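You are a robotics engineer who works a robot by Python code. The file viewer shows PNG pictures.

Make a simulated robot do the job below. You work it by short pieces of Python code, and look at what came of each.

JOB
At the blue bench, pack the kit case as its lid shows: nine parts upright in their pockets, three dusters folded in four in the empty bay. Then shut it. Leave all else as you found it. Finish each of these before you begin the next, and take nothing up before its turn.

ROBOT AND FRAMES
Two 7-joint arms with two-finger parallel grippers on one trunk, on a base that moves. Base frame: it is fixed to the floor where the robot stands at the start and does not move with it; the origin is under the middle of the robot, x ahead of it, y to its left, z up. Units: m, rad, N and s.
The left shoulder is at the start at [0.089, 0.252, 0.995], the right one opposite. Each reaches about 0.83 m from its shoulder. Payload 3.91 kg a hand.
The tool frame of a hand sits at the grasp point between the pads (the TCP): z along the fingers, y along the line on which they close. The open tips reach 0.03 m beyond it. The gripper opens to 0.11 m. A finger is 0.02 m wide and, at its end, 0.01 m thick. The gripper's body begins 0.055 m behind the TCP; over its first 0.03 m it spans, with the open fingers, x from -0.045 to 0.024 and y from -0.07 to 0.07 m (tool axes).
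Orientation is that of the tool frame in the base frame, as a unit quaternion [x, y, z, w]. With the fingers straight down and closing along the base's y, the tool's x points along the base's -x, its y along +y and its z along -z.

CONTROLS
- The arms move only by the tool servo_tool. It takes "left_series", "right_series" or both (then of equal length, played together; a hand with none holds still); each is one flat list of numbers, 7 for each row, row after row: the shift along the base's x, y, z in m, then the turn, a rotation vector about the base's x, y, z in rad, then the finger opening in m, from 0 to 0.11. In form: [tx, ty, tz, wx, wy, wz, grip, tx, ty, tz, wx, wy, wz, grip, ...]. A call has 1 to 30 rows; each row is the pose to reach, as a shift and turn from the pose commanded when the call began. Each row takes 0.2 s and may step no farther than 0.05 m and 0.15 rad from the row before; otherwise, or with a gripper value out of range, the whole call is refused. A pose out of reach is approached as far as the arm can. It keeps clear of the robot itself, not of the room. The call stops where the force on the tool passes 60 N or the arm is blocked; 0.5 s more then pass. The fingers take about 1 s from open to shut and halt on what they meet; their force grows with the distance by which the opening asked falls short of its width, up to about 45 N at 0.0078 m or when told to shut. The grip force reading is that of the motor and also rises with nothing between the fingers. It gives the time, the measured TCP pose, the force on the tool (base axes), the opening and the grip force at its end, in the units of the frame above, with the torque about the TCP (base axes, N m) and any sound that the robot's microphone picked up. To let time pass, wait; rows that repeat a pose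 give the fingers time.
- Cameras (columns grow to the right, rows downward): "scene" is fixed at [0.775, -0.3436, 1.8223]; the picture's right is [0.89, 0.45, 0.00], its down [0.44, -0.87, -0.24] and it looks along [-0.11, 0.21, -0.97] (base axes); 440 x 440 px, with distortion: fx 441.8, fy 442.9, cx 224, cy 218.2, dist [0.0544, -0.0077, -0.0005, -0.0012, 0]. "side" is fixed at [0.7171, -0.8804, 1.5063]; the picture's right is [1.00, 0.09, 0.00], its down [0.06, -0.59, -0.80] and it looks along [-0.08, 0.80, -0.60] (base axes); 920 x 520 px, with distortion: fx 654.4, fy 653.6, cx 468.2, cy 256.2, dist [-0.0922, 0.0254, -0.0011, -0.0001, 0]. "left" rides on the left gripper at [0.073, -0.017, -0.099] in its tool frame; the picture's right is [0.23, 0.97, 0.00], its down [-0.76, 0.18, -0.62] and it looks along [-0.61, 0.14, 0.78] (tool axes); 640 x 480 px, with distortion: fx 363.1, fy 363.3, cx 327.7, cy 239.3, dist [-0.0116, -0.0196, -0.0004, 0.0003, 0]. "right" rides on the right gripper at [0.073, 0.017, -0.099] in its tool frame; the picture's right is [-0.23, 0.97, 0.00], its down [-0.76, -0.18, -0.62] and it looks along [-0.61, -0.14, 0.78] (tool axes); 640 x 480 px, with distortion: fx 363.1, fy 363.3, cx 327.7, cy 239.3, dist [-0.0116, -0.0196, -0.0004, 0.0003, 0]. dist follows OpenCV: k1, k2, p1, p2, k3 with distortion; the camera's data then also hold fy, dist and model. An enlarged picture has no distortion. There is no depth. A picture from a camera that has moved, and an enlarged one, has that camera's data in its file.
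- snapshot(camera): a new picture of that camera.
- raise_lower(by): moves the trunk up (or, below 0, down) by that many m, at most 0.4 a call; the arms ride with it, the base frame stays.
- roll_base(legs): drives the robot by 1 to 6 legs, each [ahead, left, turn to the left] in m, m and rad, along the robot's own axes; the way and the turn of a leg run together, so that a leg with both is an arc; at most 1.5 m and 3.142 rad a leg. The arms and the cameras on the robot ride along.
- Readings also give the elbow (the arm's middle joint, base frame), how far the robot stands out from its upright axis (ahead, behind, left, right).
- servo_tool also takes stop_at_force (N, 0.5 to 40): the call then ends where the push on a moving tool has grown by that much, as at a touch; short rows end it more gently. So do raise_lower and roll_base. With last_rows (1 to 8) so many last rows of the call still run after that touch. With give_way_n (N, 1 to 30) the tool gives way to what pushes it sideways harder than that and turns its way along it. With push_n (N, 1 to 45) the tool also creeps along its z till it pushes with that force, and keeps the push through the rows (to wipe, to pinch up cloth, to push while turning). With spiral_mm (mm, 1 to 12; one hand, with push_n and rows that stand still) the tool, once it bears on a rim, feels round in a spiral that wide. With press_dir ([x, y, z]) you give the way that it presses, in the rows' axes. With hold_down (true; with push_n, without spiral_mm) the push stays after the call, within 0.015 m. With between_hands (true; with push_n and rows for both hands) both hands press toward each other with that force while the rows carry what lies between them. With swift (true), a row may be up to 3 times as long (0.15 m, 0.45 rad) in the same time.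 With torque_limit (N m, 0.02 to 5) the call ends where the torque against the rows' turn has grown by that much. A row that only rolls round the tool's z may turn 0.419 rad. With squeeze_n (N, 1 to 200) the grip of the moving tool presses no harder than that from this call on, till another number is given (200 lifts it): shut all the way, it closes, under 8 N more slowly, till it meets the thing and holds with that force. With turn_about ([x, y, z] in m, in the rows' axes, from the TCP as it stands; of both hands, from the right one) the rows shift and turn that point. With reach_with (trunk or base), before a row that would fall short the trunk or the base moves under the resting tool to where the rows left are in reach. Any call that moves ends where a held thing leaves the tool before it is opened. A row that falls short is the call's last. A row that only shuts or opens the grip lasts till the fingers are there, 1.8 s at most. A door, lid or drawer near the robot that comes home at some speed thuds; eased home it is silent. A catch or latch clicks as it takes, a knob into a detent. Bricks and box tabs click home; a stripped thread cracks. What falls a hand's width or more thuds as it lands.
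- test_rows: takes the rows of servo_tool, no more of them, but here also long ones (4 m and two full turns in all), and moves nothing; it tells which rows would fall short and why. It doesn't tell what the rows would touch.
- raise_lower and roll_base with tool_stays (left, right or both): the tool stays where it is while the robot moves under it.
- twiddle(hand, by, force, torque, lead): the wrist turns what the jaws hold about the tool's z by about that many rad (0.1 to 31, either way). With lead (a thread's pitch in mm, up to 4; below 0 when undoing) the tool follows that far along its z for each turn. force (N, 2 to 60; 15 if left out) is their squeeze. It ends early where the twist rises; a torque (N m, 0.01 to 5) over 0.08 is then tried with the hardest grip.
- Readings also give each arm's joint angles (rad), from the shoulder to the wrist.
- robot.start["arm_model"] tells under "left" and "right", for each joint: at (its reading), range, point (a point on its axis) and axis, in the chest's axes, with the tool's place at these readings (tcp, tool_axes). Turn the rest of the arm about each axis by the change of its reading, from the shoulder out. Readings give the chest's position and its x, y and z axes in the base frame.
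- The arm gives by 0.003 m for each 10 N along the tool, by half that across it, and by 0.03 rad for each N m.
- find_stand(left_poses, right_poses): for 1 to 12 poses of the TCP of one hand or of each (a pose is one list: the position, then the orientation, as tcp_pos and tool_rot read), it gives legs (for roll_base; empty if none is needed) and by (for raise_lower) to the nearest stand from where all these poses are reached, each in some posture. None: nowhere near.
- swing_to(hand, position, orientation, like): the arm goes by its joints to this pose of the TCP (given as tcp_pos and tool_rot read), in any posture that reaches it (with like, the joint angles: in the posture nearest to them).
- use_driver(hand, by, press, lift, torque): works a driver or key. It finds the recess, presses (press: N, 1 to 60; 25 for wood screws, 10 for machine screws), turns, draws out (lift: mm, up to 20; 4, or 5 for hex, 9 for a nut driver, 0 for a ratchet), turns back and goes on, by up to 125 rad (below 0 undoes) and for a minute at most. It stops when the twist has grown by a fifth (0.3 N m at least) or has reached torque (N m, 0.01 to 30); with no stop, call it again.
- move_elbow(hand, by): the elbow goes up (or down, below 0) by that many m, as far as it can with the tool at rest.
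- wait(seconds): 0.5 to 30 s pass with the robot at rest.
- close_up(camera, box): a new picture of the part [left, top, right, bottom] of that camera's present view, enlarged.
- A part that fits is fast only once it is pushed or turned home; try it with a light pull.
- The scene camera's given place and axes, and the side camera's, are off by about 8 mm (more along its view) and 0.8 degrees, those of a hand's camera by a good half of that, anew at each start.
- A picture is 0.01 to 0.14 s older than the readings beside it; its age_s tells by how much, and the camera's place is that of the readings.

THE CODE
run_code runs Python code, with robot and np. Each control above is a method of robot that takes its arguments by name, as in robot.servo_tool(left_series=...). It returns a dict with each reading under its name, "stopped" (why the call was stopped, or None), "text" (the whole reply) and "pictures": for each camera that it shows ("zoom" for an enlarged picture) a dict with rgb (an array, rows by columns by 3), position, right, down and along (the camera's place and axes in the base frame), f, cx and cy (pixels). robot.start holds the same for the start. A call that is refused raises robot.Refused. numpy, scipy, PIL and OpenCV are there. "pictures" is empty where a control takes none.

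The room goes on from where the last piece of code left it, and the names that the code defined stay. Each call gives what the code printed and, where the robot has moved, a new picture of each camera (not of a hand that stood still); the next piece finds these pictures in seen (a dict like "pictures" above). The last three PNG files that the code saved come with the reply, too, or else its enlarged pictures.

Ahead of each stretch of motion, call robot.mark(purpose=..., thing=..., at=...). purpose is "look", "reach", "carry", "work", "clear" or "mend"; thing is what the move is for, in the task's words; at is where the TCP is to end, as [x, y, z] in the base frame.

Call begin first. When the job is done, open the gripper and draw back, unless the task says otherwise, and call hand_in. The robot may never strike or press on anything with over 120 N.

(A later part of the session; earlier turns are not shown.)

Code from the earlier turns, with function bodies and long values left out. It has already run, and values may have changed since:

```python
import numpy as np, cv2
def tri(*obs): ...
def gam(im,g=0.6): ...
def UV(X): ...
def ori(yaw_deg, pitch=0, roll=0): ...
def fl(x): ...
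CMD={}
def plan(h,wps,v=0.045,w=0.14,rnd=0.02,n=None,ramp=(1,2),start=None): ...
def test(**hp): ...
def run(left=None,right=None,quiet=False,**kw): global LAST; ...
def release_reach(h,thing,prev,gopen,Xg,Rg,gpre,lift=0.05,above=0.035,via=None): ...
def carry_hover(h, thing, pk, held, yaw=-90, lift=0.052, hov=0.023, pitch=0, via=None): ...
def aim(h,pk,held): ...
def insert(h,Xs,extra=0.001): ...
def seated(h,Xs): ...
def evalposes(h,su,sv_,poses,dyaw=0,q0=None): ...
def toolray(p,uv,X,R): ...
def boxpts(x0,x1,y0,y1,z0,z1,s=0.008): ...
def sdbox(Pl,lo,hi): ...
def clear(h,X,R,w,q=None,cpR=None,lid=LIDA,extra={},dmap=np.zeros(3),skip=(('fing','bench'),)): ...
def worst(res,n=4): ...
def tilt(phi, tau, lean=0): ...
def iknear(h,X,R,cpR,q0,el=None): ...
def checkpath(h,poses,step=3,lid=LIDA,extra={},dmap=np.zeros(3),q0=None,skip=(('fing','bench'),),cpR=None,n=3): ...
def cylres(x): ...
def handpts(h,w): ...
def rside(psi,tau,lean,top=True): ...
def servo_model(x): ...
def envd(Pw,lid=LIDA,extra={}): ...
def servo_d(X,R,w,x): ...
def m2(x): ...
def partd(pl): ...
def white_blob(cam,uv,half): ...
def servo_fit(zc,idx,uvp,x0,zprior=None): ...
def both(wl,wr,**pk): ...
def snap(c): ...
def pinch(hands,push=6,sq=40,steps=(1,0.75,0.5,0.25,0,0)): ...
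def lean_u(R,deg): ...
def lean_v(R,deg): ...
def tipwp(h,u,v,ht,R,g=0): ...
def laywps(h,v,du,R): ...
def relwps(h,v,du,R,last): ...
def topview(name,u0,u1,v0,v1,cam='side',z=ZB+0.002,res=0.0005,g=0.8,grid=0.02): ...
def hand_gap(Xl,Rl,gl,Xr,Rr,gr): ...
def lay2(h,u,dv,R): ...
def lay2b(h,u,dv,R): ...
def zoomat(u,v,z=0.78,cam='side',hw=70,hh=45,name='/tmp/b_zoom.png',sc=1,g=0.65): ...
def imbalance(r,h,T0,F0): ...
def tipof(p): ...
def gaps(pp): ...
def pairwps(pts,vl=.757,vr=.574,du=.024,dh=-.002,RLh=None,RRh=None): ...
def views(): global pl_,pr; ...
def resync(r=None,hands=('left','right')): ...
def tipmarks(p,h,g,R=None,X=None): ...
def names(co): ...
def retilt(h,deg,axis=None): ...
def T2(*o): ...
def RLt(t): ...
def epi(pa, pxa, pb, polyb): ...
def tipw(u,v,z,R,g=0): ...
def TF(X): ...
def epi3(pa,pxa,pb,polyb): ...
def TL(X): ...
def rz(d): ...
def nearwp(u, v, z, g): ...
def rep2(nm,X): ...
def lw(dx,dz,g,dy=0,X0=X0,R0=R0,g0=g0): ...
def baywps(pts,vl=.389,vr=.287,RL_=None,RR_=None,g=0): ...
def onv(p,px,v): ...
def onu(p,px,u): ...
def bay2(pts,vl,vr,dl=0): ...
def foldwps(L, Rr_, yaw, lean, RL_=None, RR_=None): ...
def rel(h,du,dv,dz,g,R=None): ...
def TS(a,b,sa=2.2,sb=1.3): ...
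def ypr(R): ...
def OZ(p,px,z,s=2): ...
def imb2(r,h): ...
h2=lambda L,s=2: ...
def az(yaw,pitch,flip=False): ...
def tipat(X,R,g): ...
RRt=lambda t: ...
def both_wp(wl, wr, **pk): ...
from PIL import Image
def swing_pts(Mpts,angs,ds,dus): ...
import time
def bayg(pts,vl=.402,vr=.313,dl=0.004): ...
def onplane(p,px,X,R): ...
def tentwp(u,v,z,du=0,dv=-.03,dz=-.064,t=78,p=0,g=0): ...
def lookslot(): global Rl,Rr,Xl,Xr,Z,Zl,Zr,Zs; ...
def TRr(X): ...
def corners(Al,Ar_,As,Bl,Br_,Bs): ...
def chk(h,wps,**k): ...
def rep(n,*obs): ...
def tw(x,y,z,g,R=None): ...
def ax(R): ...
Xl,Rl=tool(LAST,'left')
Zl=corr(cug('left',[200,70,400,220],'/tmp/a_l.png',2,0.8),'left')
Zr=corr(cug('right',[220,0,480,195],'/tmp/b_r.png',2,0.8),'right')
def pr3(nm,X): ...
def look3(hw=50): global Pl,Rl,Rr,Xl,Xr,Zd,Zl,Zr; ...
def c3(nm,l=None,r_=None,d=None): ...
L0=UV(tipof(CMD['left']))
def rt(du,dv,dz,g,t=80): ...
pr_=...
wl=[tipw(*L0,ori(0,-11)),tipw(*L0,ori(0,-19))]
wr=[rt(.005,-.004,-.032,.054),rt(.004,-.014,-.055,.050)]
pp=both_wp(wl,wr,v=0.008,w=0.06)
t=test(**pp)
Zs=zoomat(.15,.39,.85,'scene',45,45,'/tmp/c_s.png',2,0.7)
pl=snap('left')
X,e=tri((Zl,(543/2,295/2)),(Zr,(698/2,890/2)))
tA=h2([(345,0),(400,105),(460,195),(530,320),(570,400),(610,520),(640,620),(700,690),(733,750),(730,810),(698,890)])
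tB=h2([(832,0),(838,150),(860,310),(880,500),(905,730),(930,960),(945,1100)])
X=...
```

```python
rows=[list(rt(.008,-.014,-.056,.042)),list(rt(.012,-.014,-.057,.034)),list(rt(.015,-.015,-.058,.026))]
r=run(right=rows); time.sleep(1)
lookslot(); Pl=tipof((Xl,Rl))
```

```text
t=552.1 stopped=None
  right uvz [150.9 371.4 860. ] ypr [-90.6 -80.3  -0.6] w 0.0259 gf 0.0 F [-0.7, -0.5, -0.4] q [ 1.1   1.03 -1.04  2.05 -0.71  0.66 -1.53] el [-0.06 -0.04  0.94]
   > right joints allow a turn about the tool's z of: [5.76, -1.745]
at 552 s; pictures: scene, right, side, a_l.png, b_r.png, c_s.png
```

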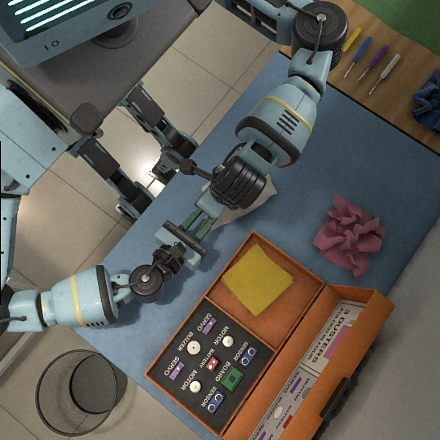

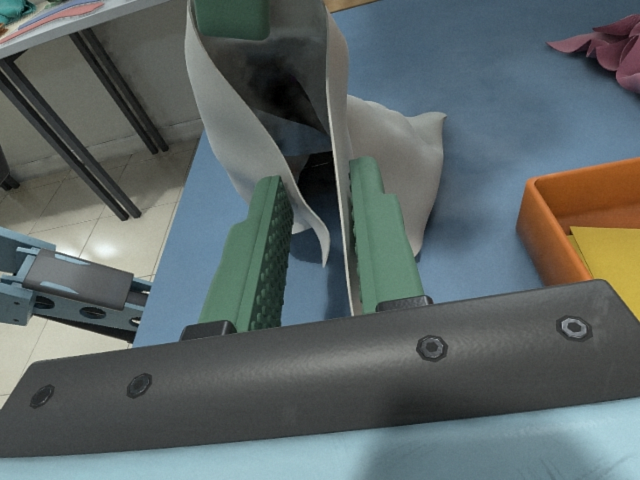

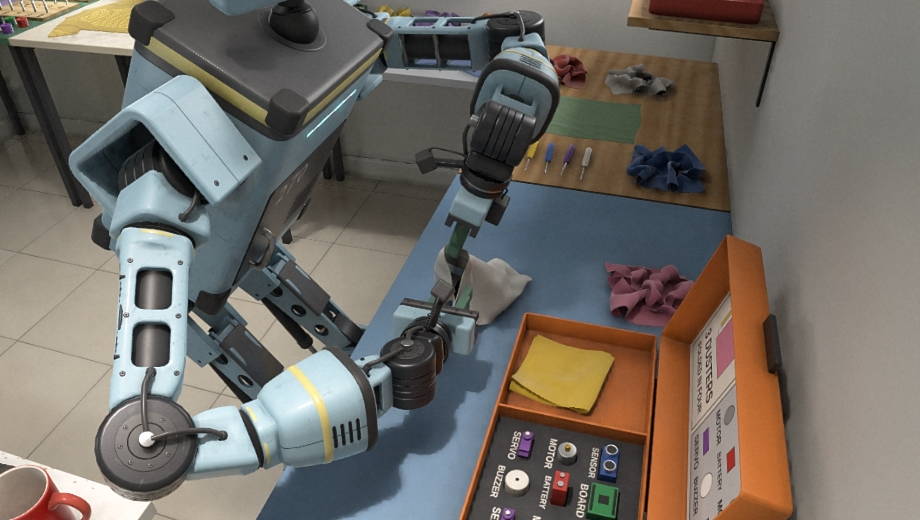

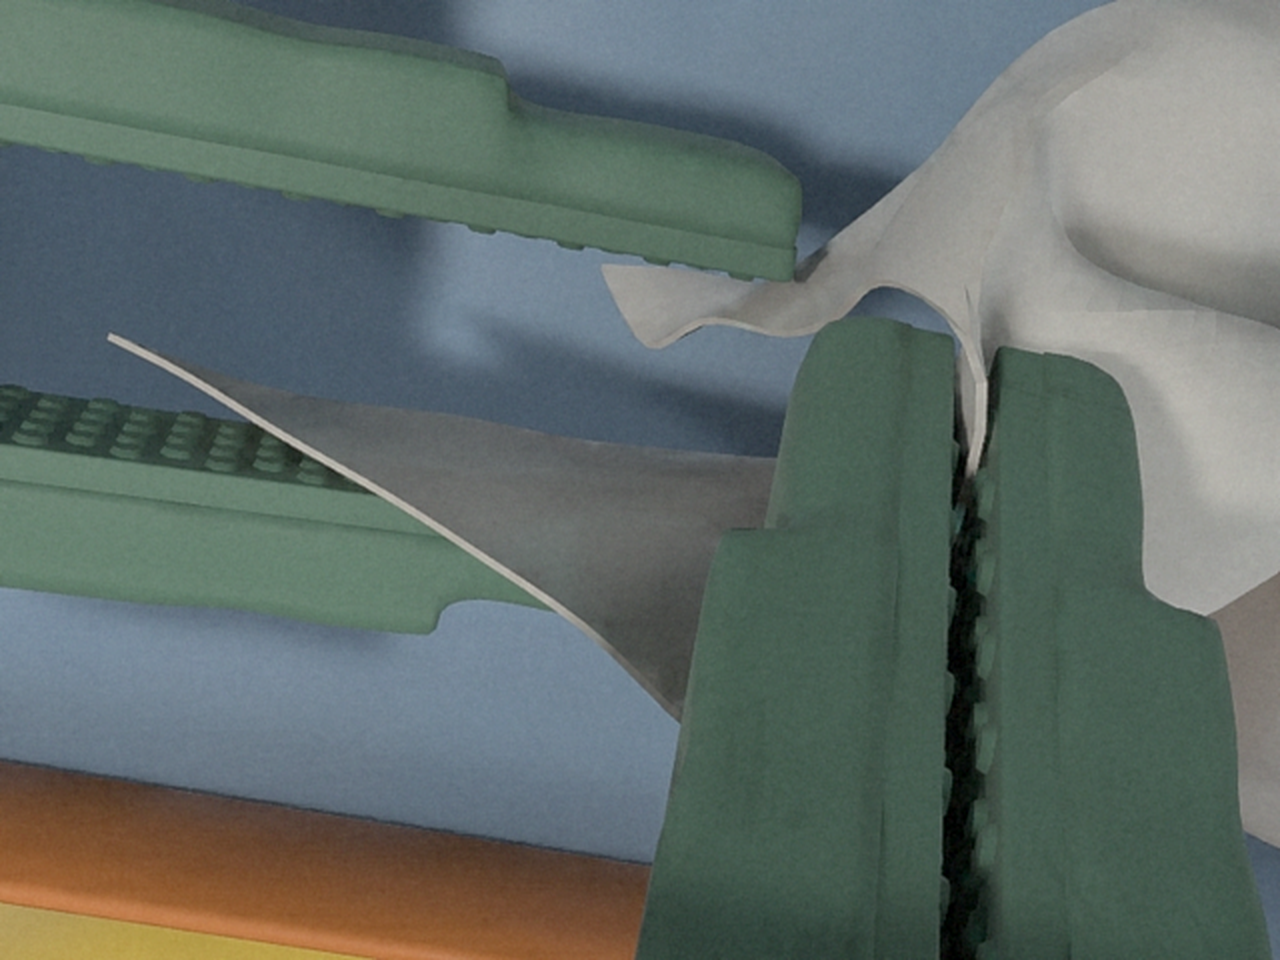

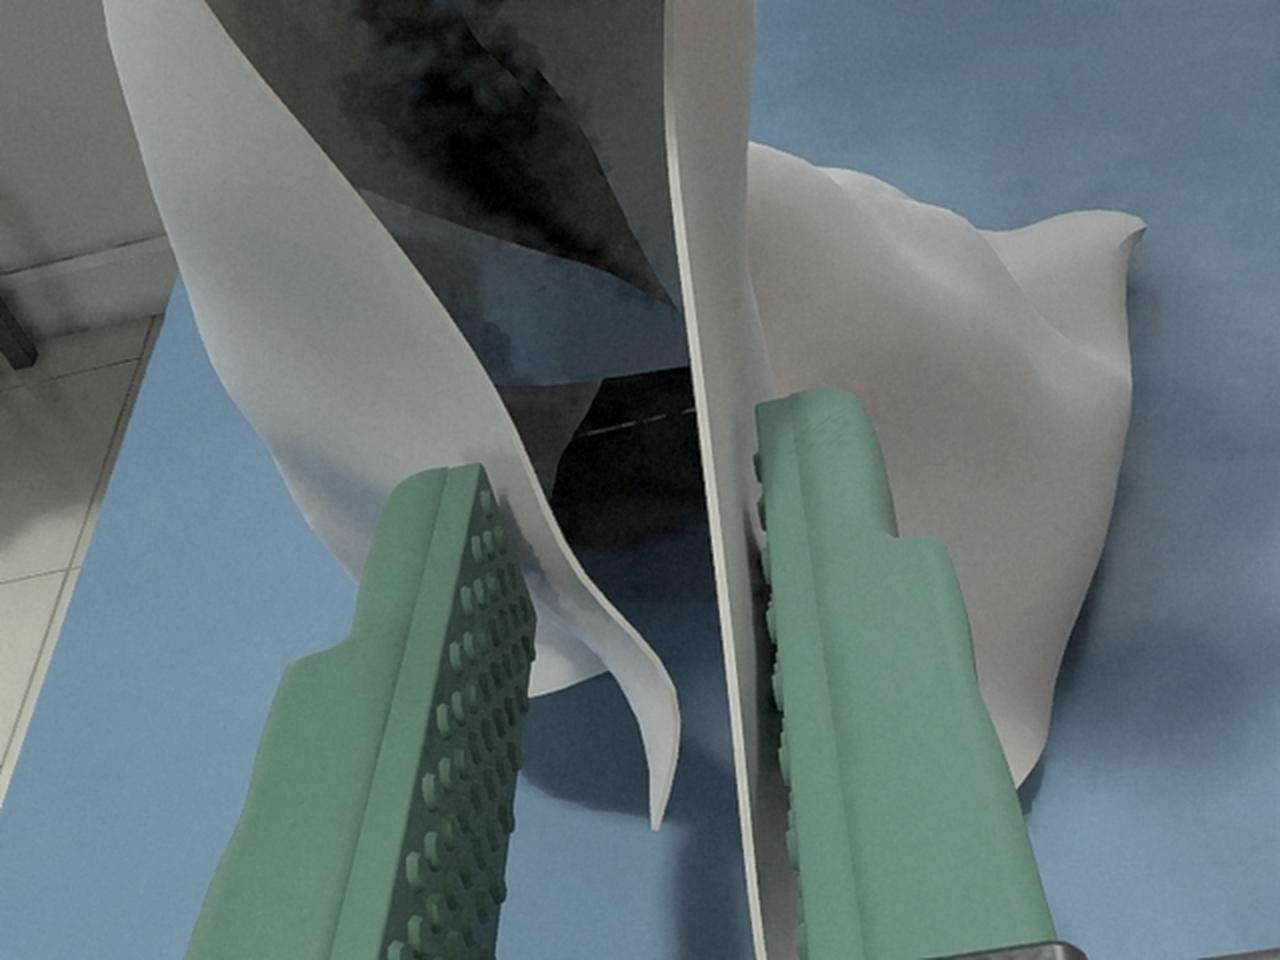

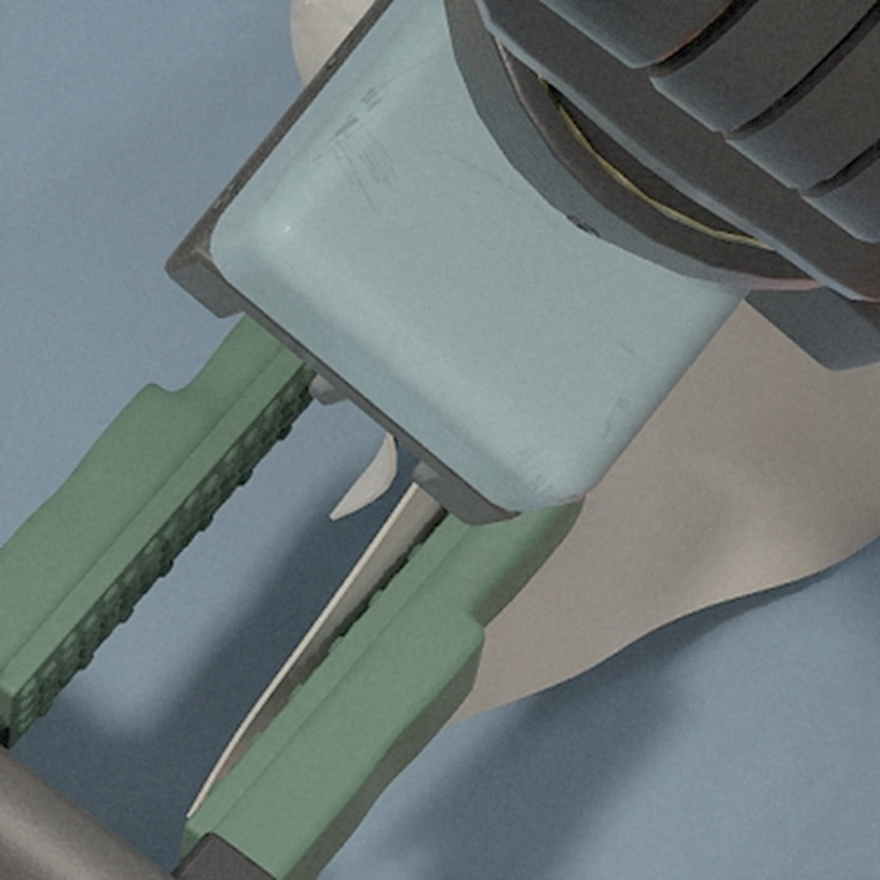

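```python
L1=np.array([.134,.385,.887])
def rt(du,dv,dz,g,t=80,L=None):
    L=L0 if L is None else L
    return tipw(L[0]+du,L[1]+dv,L[2]+dz,RRt(t),g)
Lm=L0+(L1-L0)*0.3
wl=[tipw(*Lm,ori(0,-19)),tipw(*L1,ori(0,-17))]
wr=[rt(.013,-.018,-.055,.055,78,Lm),rt(.012,-.022,-.05,.062,74,L1)]
pp=both_wp(wl,wr,v=0.009,w=0.06)
print(len(pp['left']),gaps(pp)); t=test(**pp); print(t); assert 'every row' in t
checkpath('right',pp['right'],step=40)
robot.mark(purpose='work',thing='even the two corners of the grey duster',at=fl(wl[-1][0]))
r=run(**pp); L0=L1; time.sleep(1)
lookslot(); Pl=tipof((Xl,Rl))
```

```text
6 [(46, 60), (47, 59), (46, 58), (46, 57), (45, 56), (45, 55)]
every row is in reach
0 [150. 367. 859.] e0.000 m0.46 el [-0.06 -0.04  0.95] [('body-bench', 56), ('body-case', 58), ('wrist-bench', 77)]
5 [146. 338. 844.] e0.000 m0.46 el [-0.07 -0.06  0.96] [('body-bench', 48), ('body-case', 56), ('fing-case', 64)]
t=553.5 stopped=None
  left uvz [141.6 384.8 911.8] ypr [  0.2 -17.    0. ] w 0.0018 gf 44.7 F [0.2, -0.1, -0.6] q [ 2.17 -0.05 -1.65  1.5  -1.2   1.5  -1.62] el [0.16 0.69 1.12]
  right uvz [145.6 337.5 844.2] ypr [-89.9 -74.1   0.2] w 0.0616 gf 0.1 F [-0.9, 0.0, 0.0] q [ 1.14  1.13 -1.09  2.06 -0.73  0.68 -1.52] el [-0.07 -0.06  0.97]
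   > left joints allow a turn about the tool's z of: [1.396, -3.142] | right joints allow a turn about the tool's z of: [5.585, -1.745]
at 554 s; pictures: scene, right, left, side, a_l.png, b_r.png, c_s.png
```

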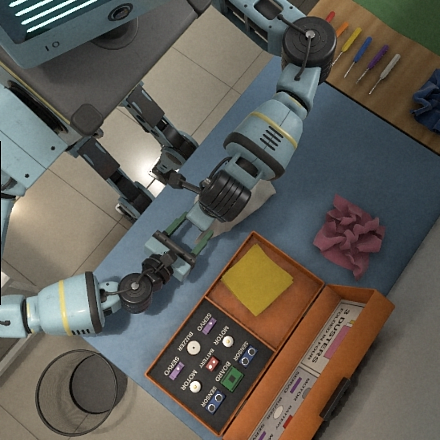

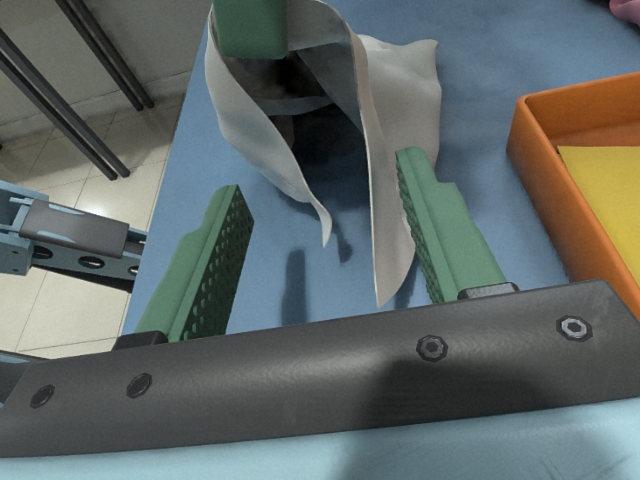

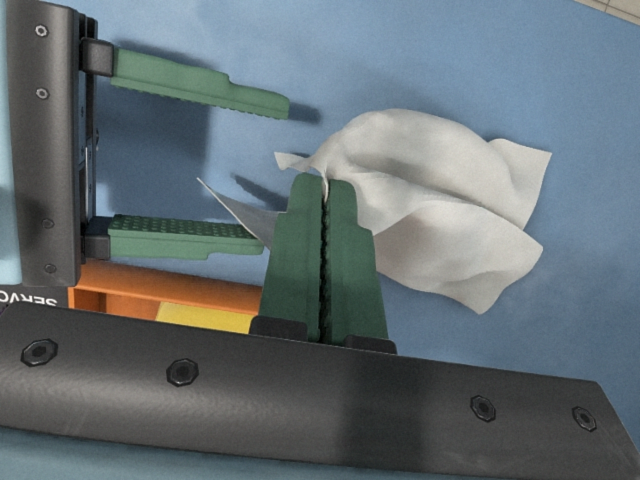

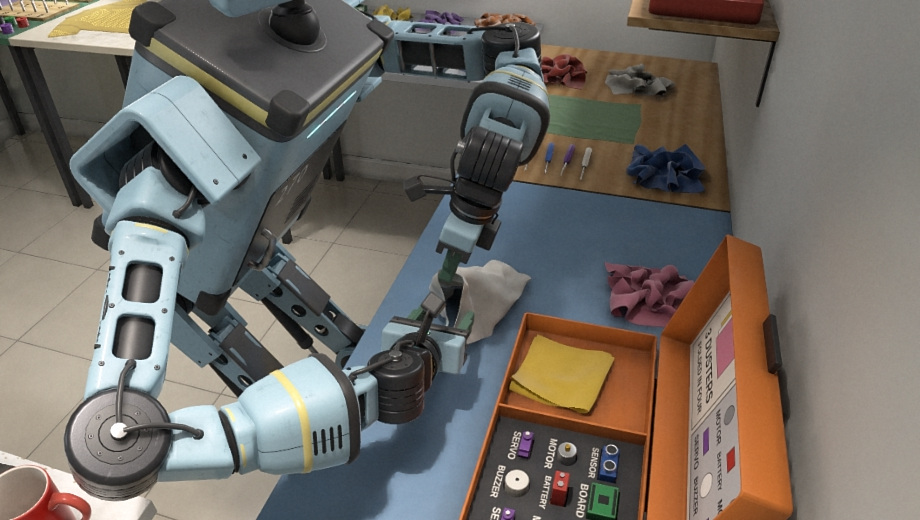

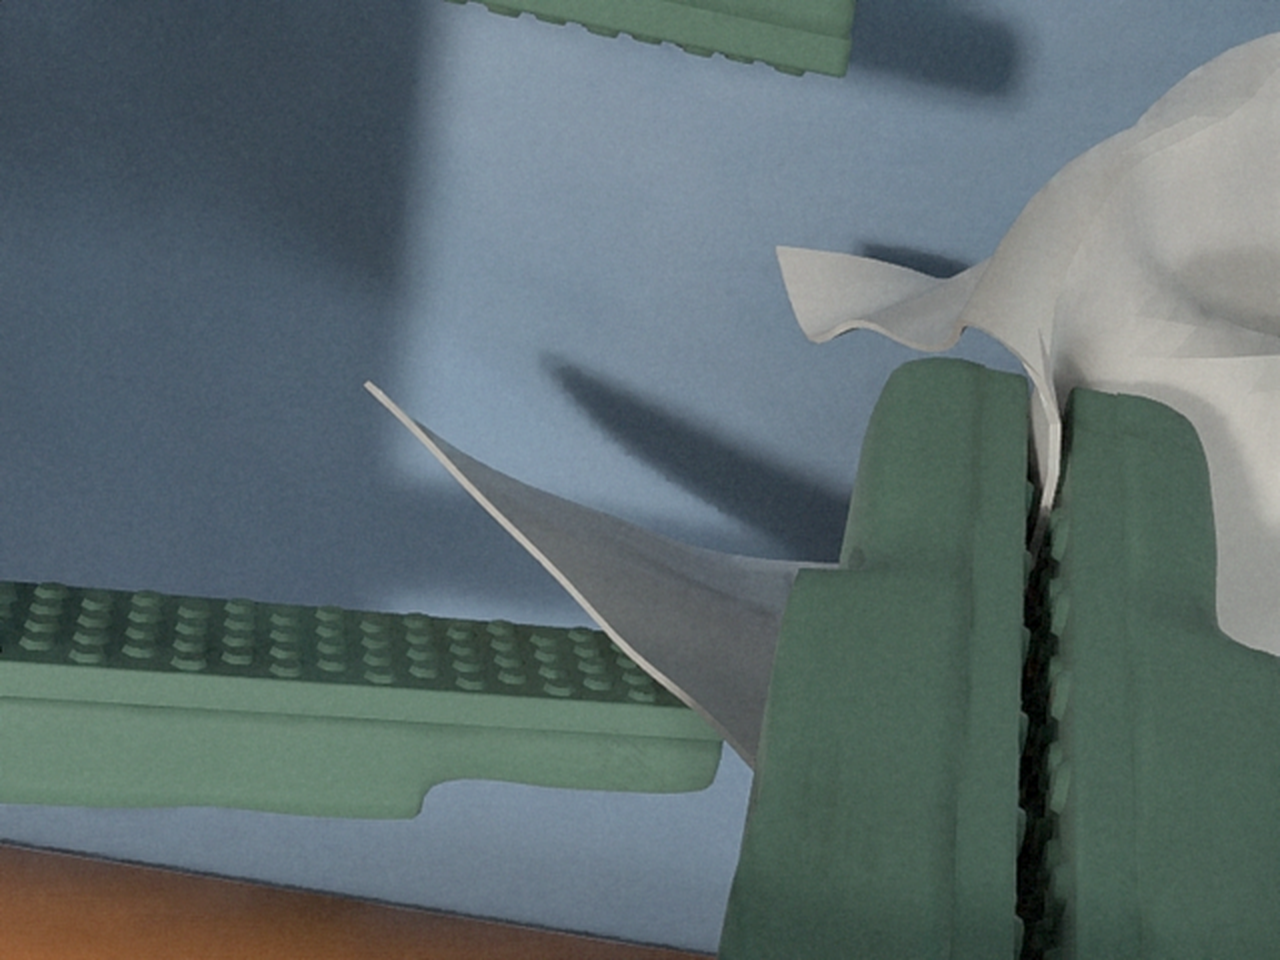

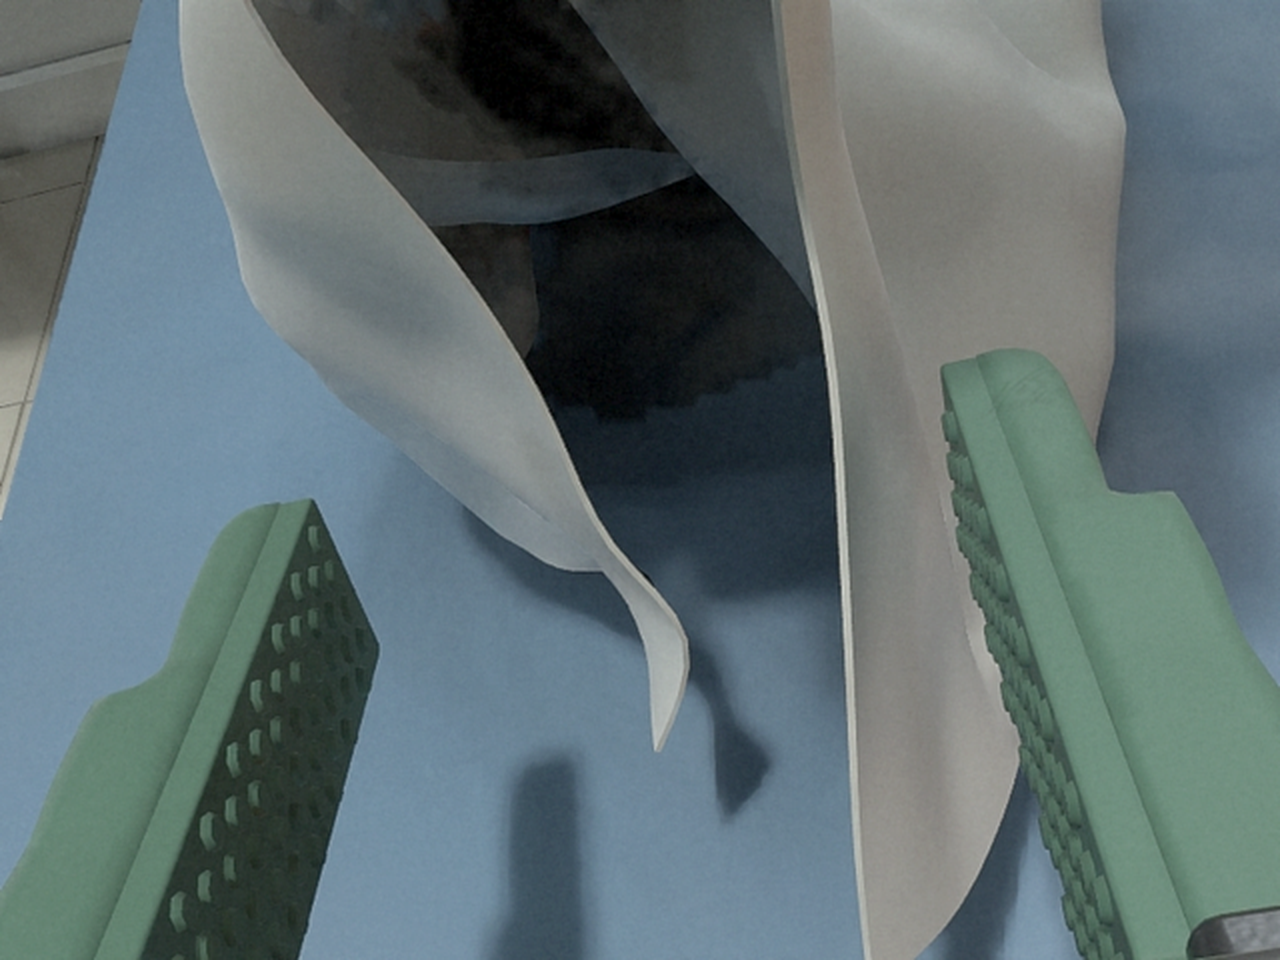

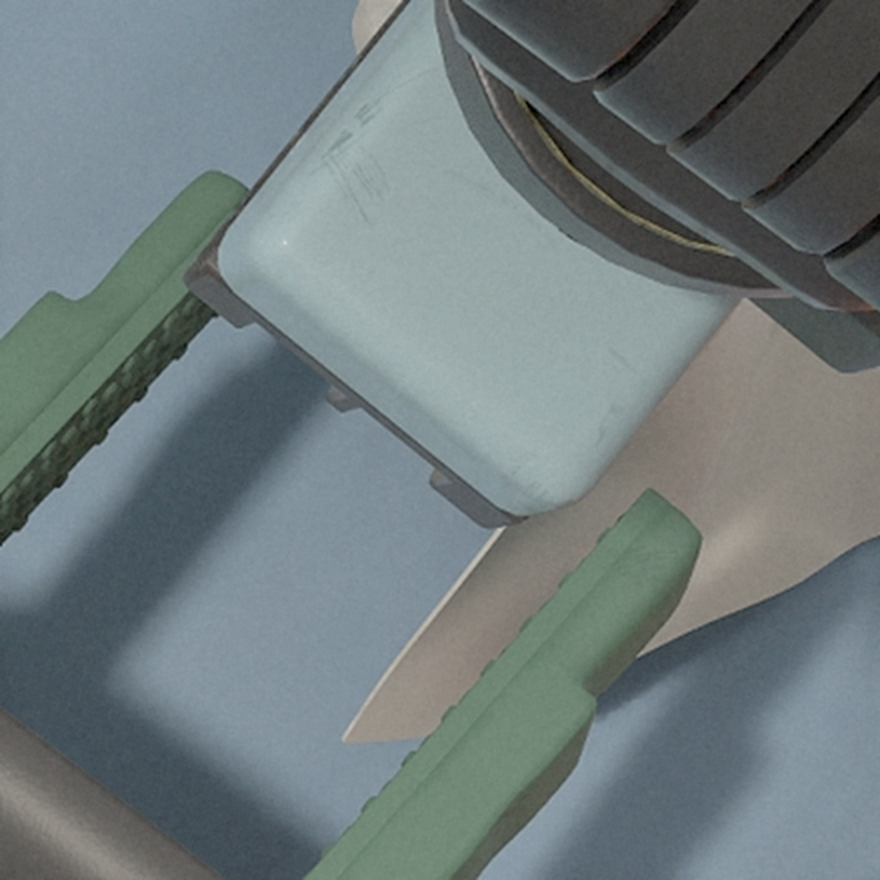

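```python
wl=[tipw(L0[0],L0[1],L0[2]+.004,ori(36,-17))]
pl_=plan('left',wl,v=0.01,w=0.11)
print(len(pl_),[int(1000*hand_gap(*p,*CMD['right'])[0]) for p in pl_]); t=test(left=pl_); print(t); assert 'every row' in t
checkpath('left',pl_,step=40)
robot.mark(purpose='work',thing='even the two corners of the grey duster',at=fl(wl[-1][0]))
r=run(left=pl_); L0=UV(tipof(CMD['left'])); time.sleep(1)
lookslot(); Pl=tipof((Xl,Rl))
```

```text
7 [45, 46, 47, 47, 48, 49, 50]
every row is in reach
0 [142. 386. 913.] e0.000 m0.37 el [0.16 0.69 1.12] [('fing-case', 131), ('body-case', 158), ('elbow-shelf', 189)]
6 [140. 390. 916.] e0.000 m0.47 el [0.16 0.73 1.13] [('fing-case', 130), ('body-case', 162), ('elbow-shelf', 164)]
t=556.1 stopped=None
  left uvz [140.5 389.4 916.1] ypr [ 36. -17.  -0.] w 0.0018 gf 44.8 F [-0.3, 0.0, -0.4] q [ 2.24  0.06 -1.7   1.66 -1.19  1.27 -0.99] el [0.16 0.73 1.14]
   > left joints allow a turn about the tool's z of: [2.094, -4.363]
at 557 s; pictures: scene, left, side, a_l.png, b_r.png, c_s.png
```

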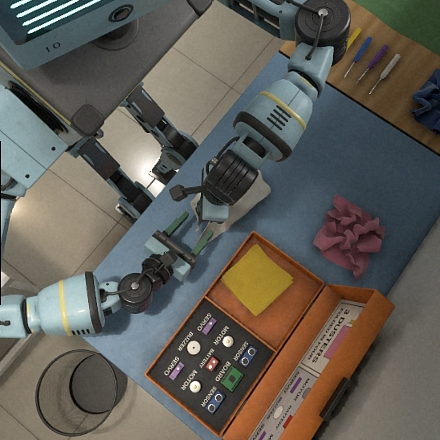

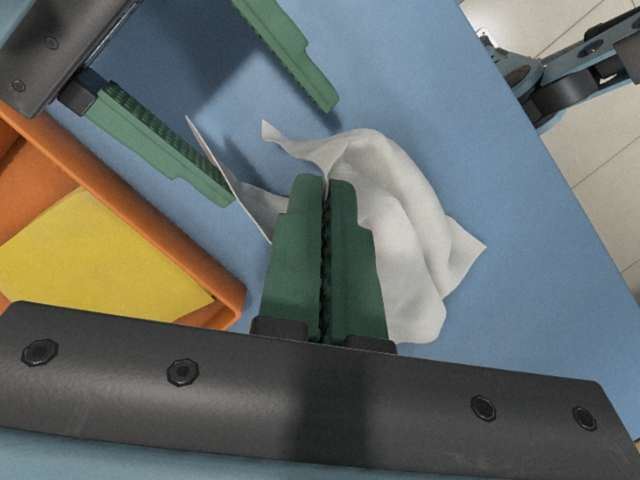

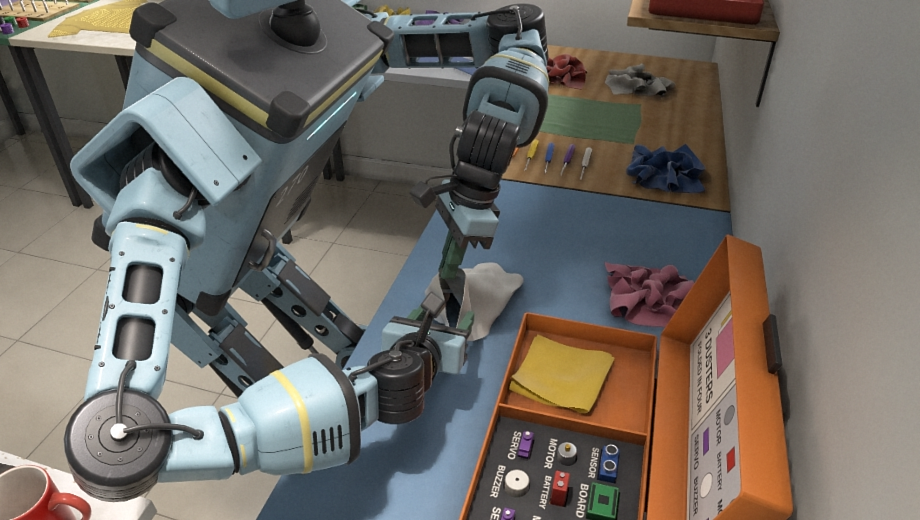

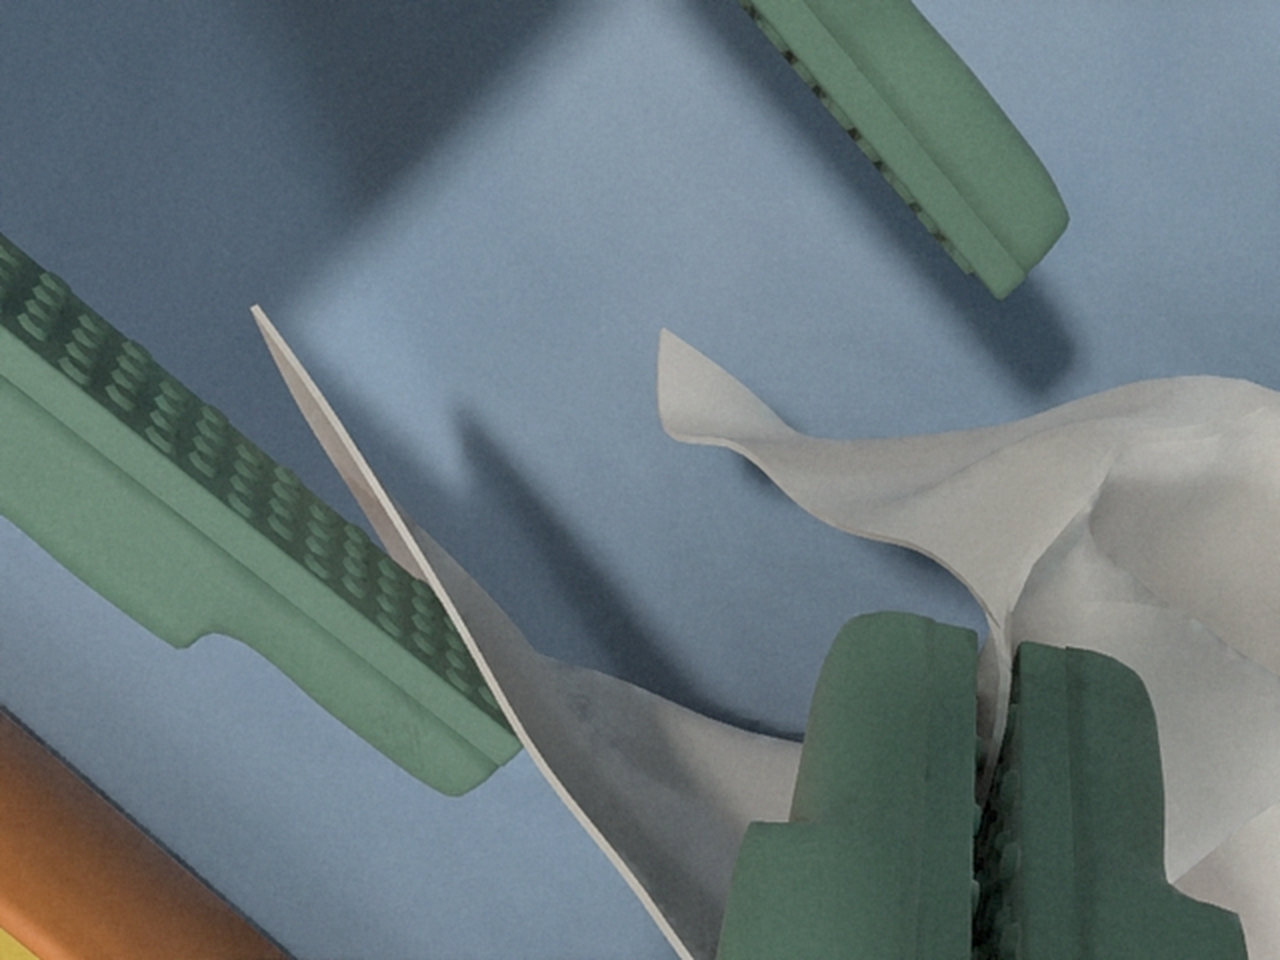

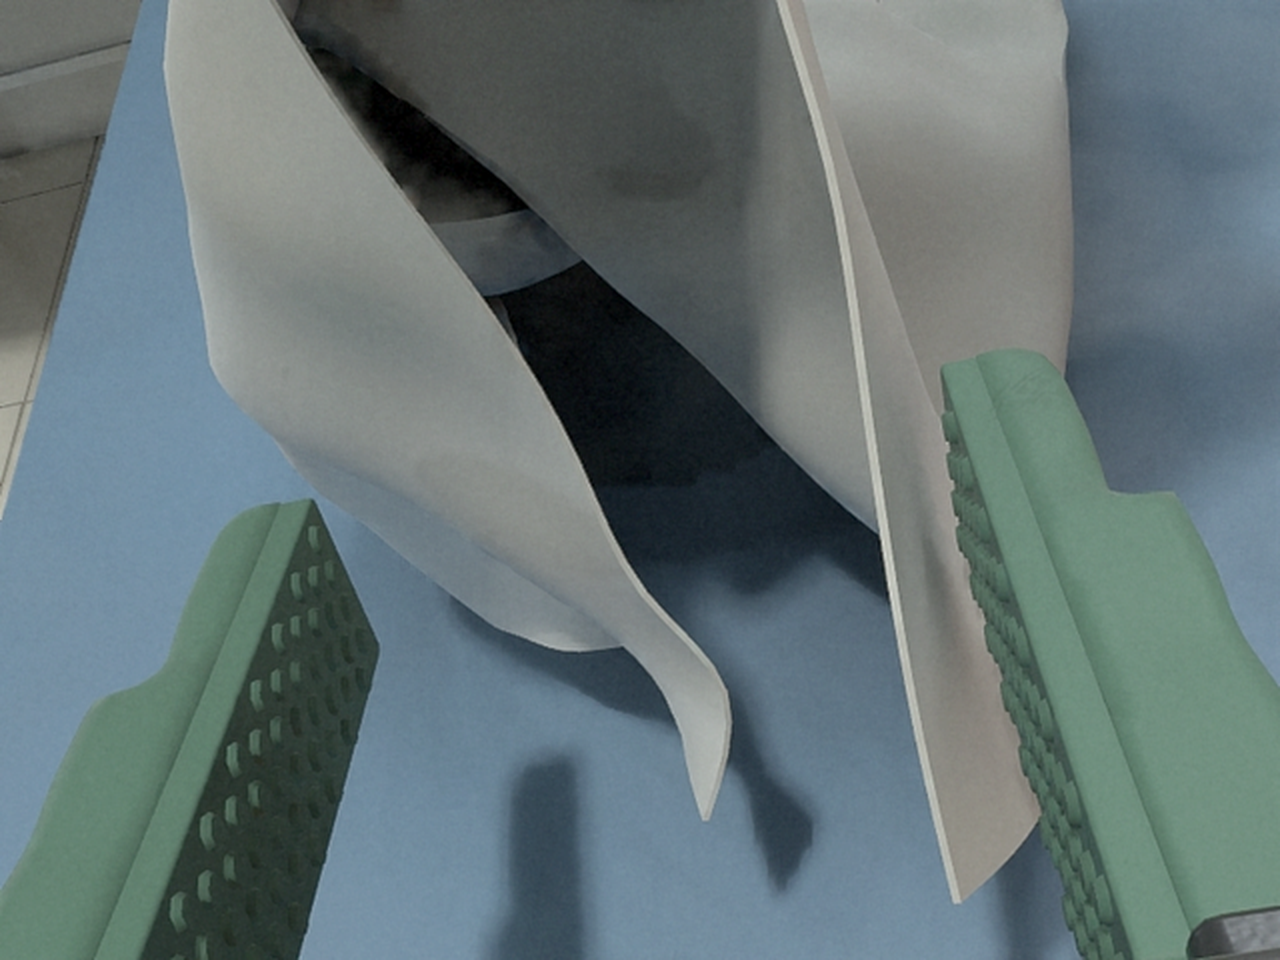

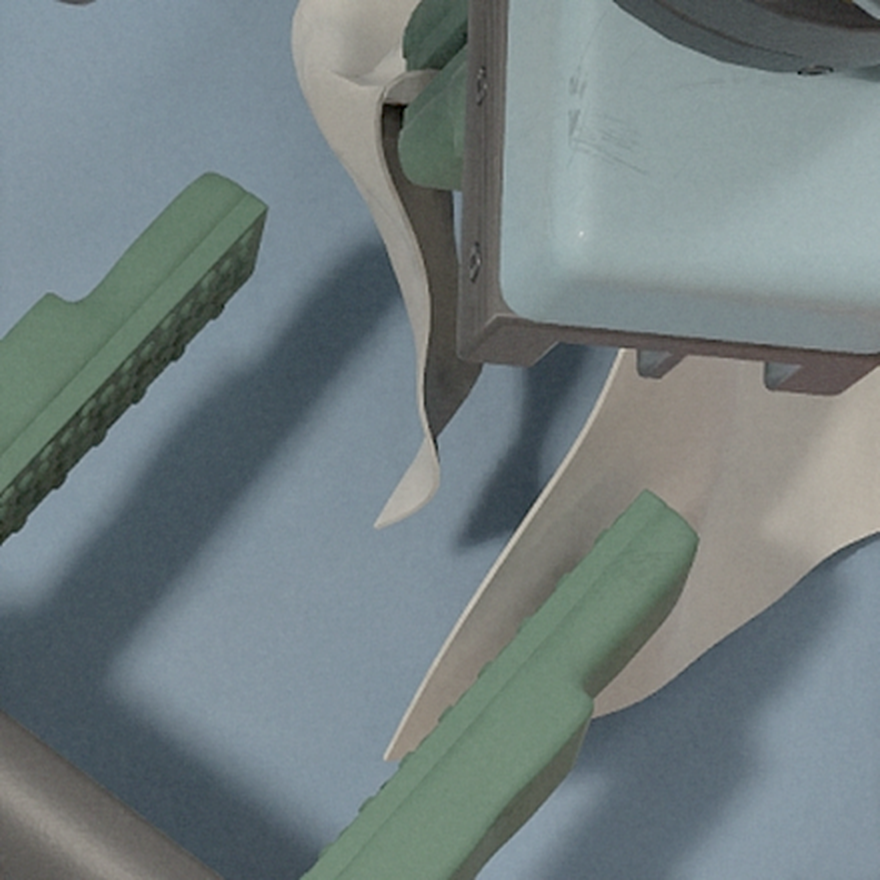

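```python
def cs(nm,l=None,r_=None,s=None):
    obs=[(p,(q[0]/2,q[1]/2)) for p,q in ((Zl,l),(Zr,r_),(Zs,s)) if q is not None]
    X,e=tri(*obs); print(nm,'rel left tip',np.round((UV(X)-UV(Pl))*1000),round(1000*np.linalg.norm(X-Pl)),'in right',TRr(X),e); return X
cs('A',(664,329),(707,820)); cs('A',None,(707,820),(375,527)); cs('B',(254,307),(957,901)); cs('B',None,(957,901),(385,758))
pr=snap('right'); Image.fromarray(gam(pr['rgb'],0.8)).resize((1280,960),Image.LANCZOS).save('/tmp/b_r2.png')
zz=zoomat(.16,.45,.83,'side',60,45,'/tmp/c_d.png',1.3,0.7)
```

```text
A rel left tip [  8. -38. -91.] 99 in right [-40.1  -3.3  21.2] [0.0018, 0.0018]
A rel left tip [  7. -37. -90.] 98 in right [-39.1  -4.2  21.8] [0.0026, 0.0026]
B rel left tip [ 33. -66. -65.] 99 in right [-23.1  22.3 -12.8] [0.0017, 0.0017]
B rel left tip [ 33. -66. -62.] 96 in right [-19.3  21.5 -13.7] [0.0026, 0.0026]
at 557 s; pictures: b_r2.png, c_d.png
```

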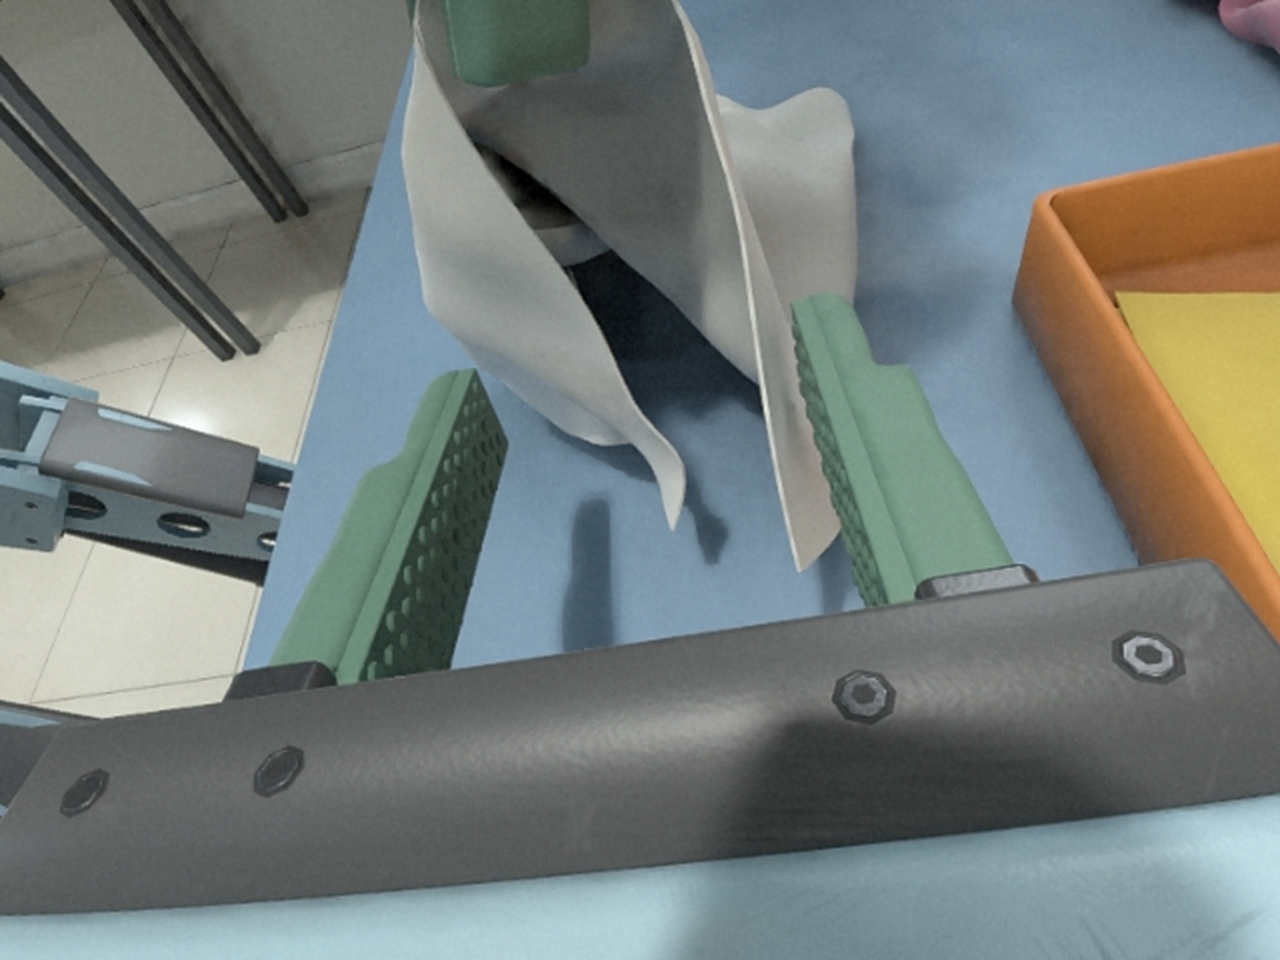

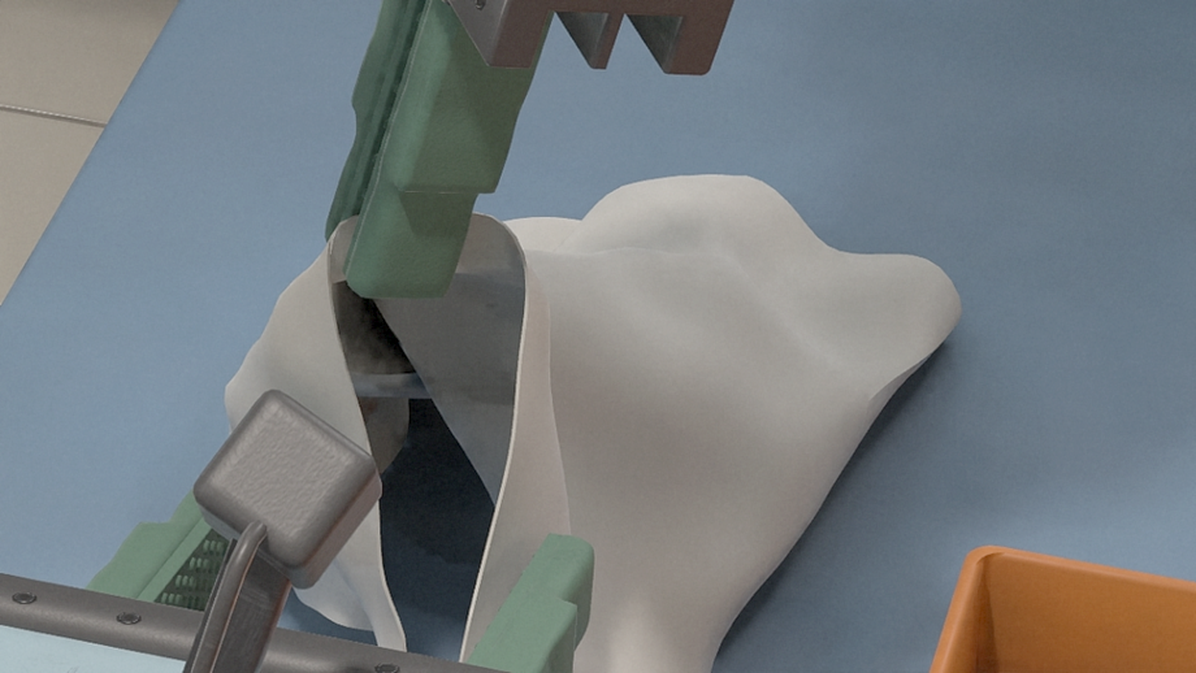

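```python
Ls=[np.array(p) for p in ((.137,.392,.905),(.146,.415,.96),(.156,.43,1.02),(.160,.435,1.066))]
wl=[tipw(*Ls[0],ori(34,-16)),tipw(*Ls[1],ori(30,-14)),tipw(*Ls[2],ori(25,-12)),tipw(*Ls[3],ori(22,-10))]
wr=[rt(.012,-.012,-.060,.056,73,Ls[0]),rt(.010,-.010,-.063,.046,70,Ls[1]),rt(.007,-.014,-.063,.042,67,Ls[2]),rt(.005,-.018,-.062,.040,65,Ls[3])]
pp=both_wp(wl,wr,v=0.016,w=0.08)
print(len(pp['left']),gaps(pp)); t=test(**pp); print(t); assert 'every row' in t
checkpath('right',pp['right'],step=40); checkpath('left',pp['left'],step=40)
robot.mark(purpose='work',thing='even the two corners of the grey duster',at=fl(wl[-1][0]))
r=run(**pp); L0=UV(tipof(CMD['left'])); time.sleep(2.5)
lookslot(); Pl=tipof((Xl,Rl))
```

```text
14 [(50, 60), (51, 62), (51, 63), (51, 63), (50, 64), (48, 64), (46, 64), (44, 64), (42, 64), (40, 64), (39, 64), (38, 64), (36, 64), (36, 64)]
every row is in reach
0 [148. 346. 849.] e0.000 m0.44 el [-0.06 -0.06  0.97] [('body-bench', 53), ('body-case', 58), ('fing-case', 66)]
13 [ 165.  393. 1015.] e0.000 m0.29 el [ 0.01 -0.04  1.04] [('fing-case', 198), ('body-case', 204), ('elbow-bench', 217)]
0 [142. 393. 923.] e0.000 m0.47 el [0.16 0.73 1.14] [('fing-case', 134), ('elbow-shelf', 164), ('upper-shelf', 169)]
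13 [ 164.  437. 1092.] e0.000 m0.35 el [0.13 0.75 1.23] [('elbow-shelf', 176), ('upper-shelf', 181), ('fore-shelf', 243)]
t=559.8 stopped=None
  left uvz [ 164.5  436.  1091.9] ypr [ 22.  -10.3   0. ] w 0.0018 gf 44.3 F [0.1, -0.3, -0.5] q [ 2.5   0.12 -1.49  1.53 -1.    1.66 -1.28] el [0.13 0.75 1.23]
  right uvz [ 165.1  393.1 1015. ] ypr [-90.  -65.4   0. ] w 0.0395 gf 0.1 F [-0.8, 0.1, 0.0] q [ 1.75  1.04 -1.16  2.22 -1.05  0.75 -0.65] el [ 0.01 -0.04  1.04]
   > left joints allow a turn about the tool's z of: [1.745, -4.538] | right joints allow a turn about the tool's z of: [4.887, -2.443]
at 561 s; pictures: scene, right, left, side, a_l.png, b_r.png, c_s.png
```

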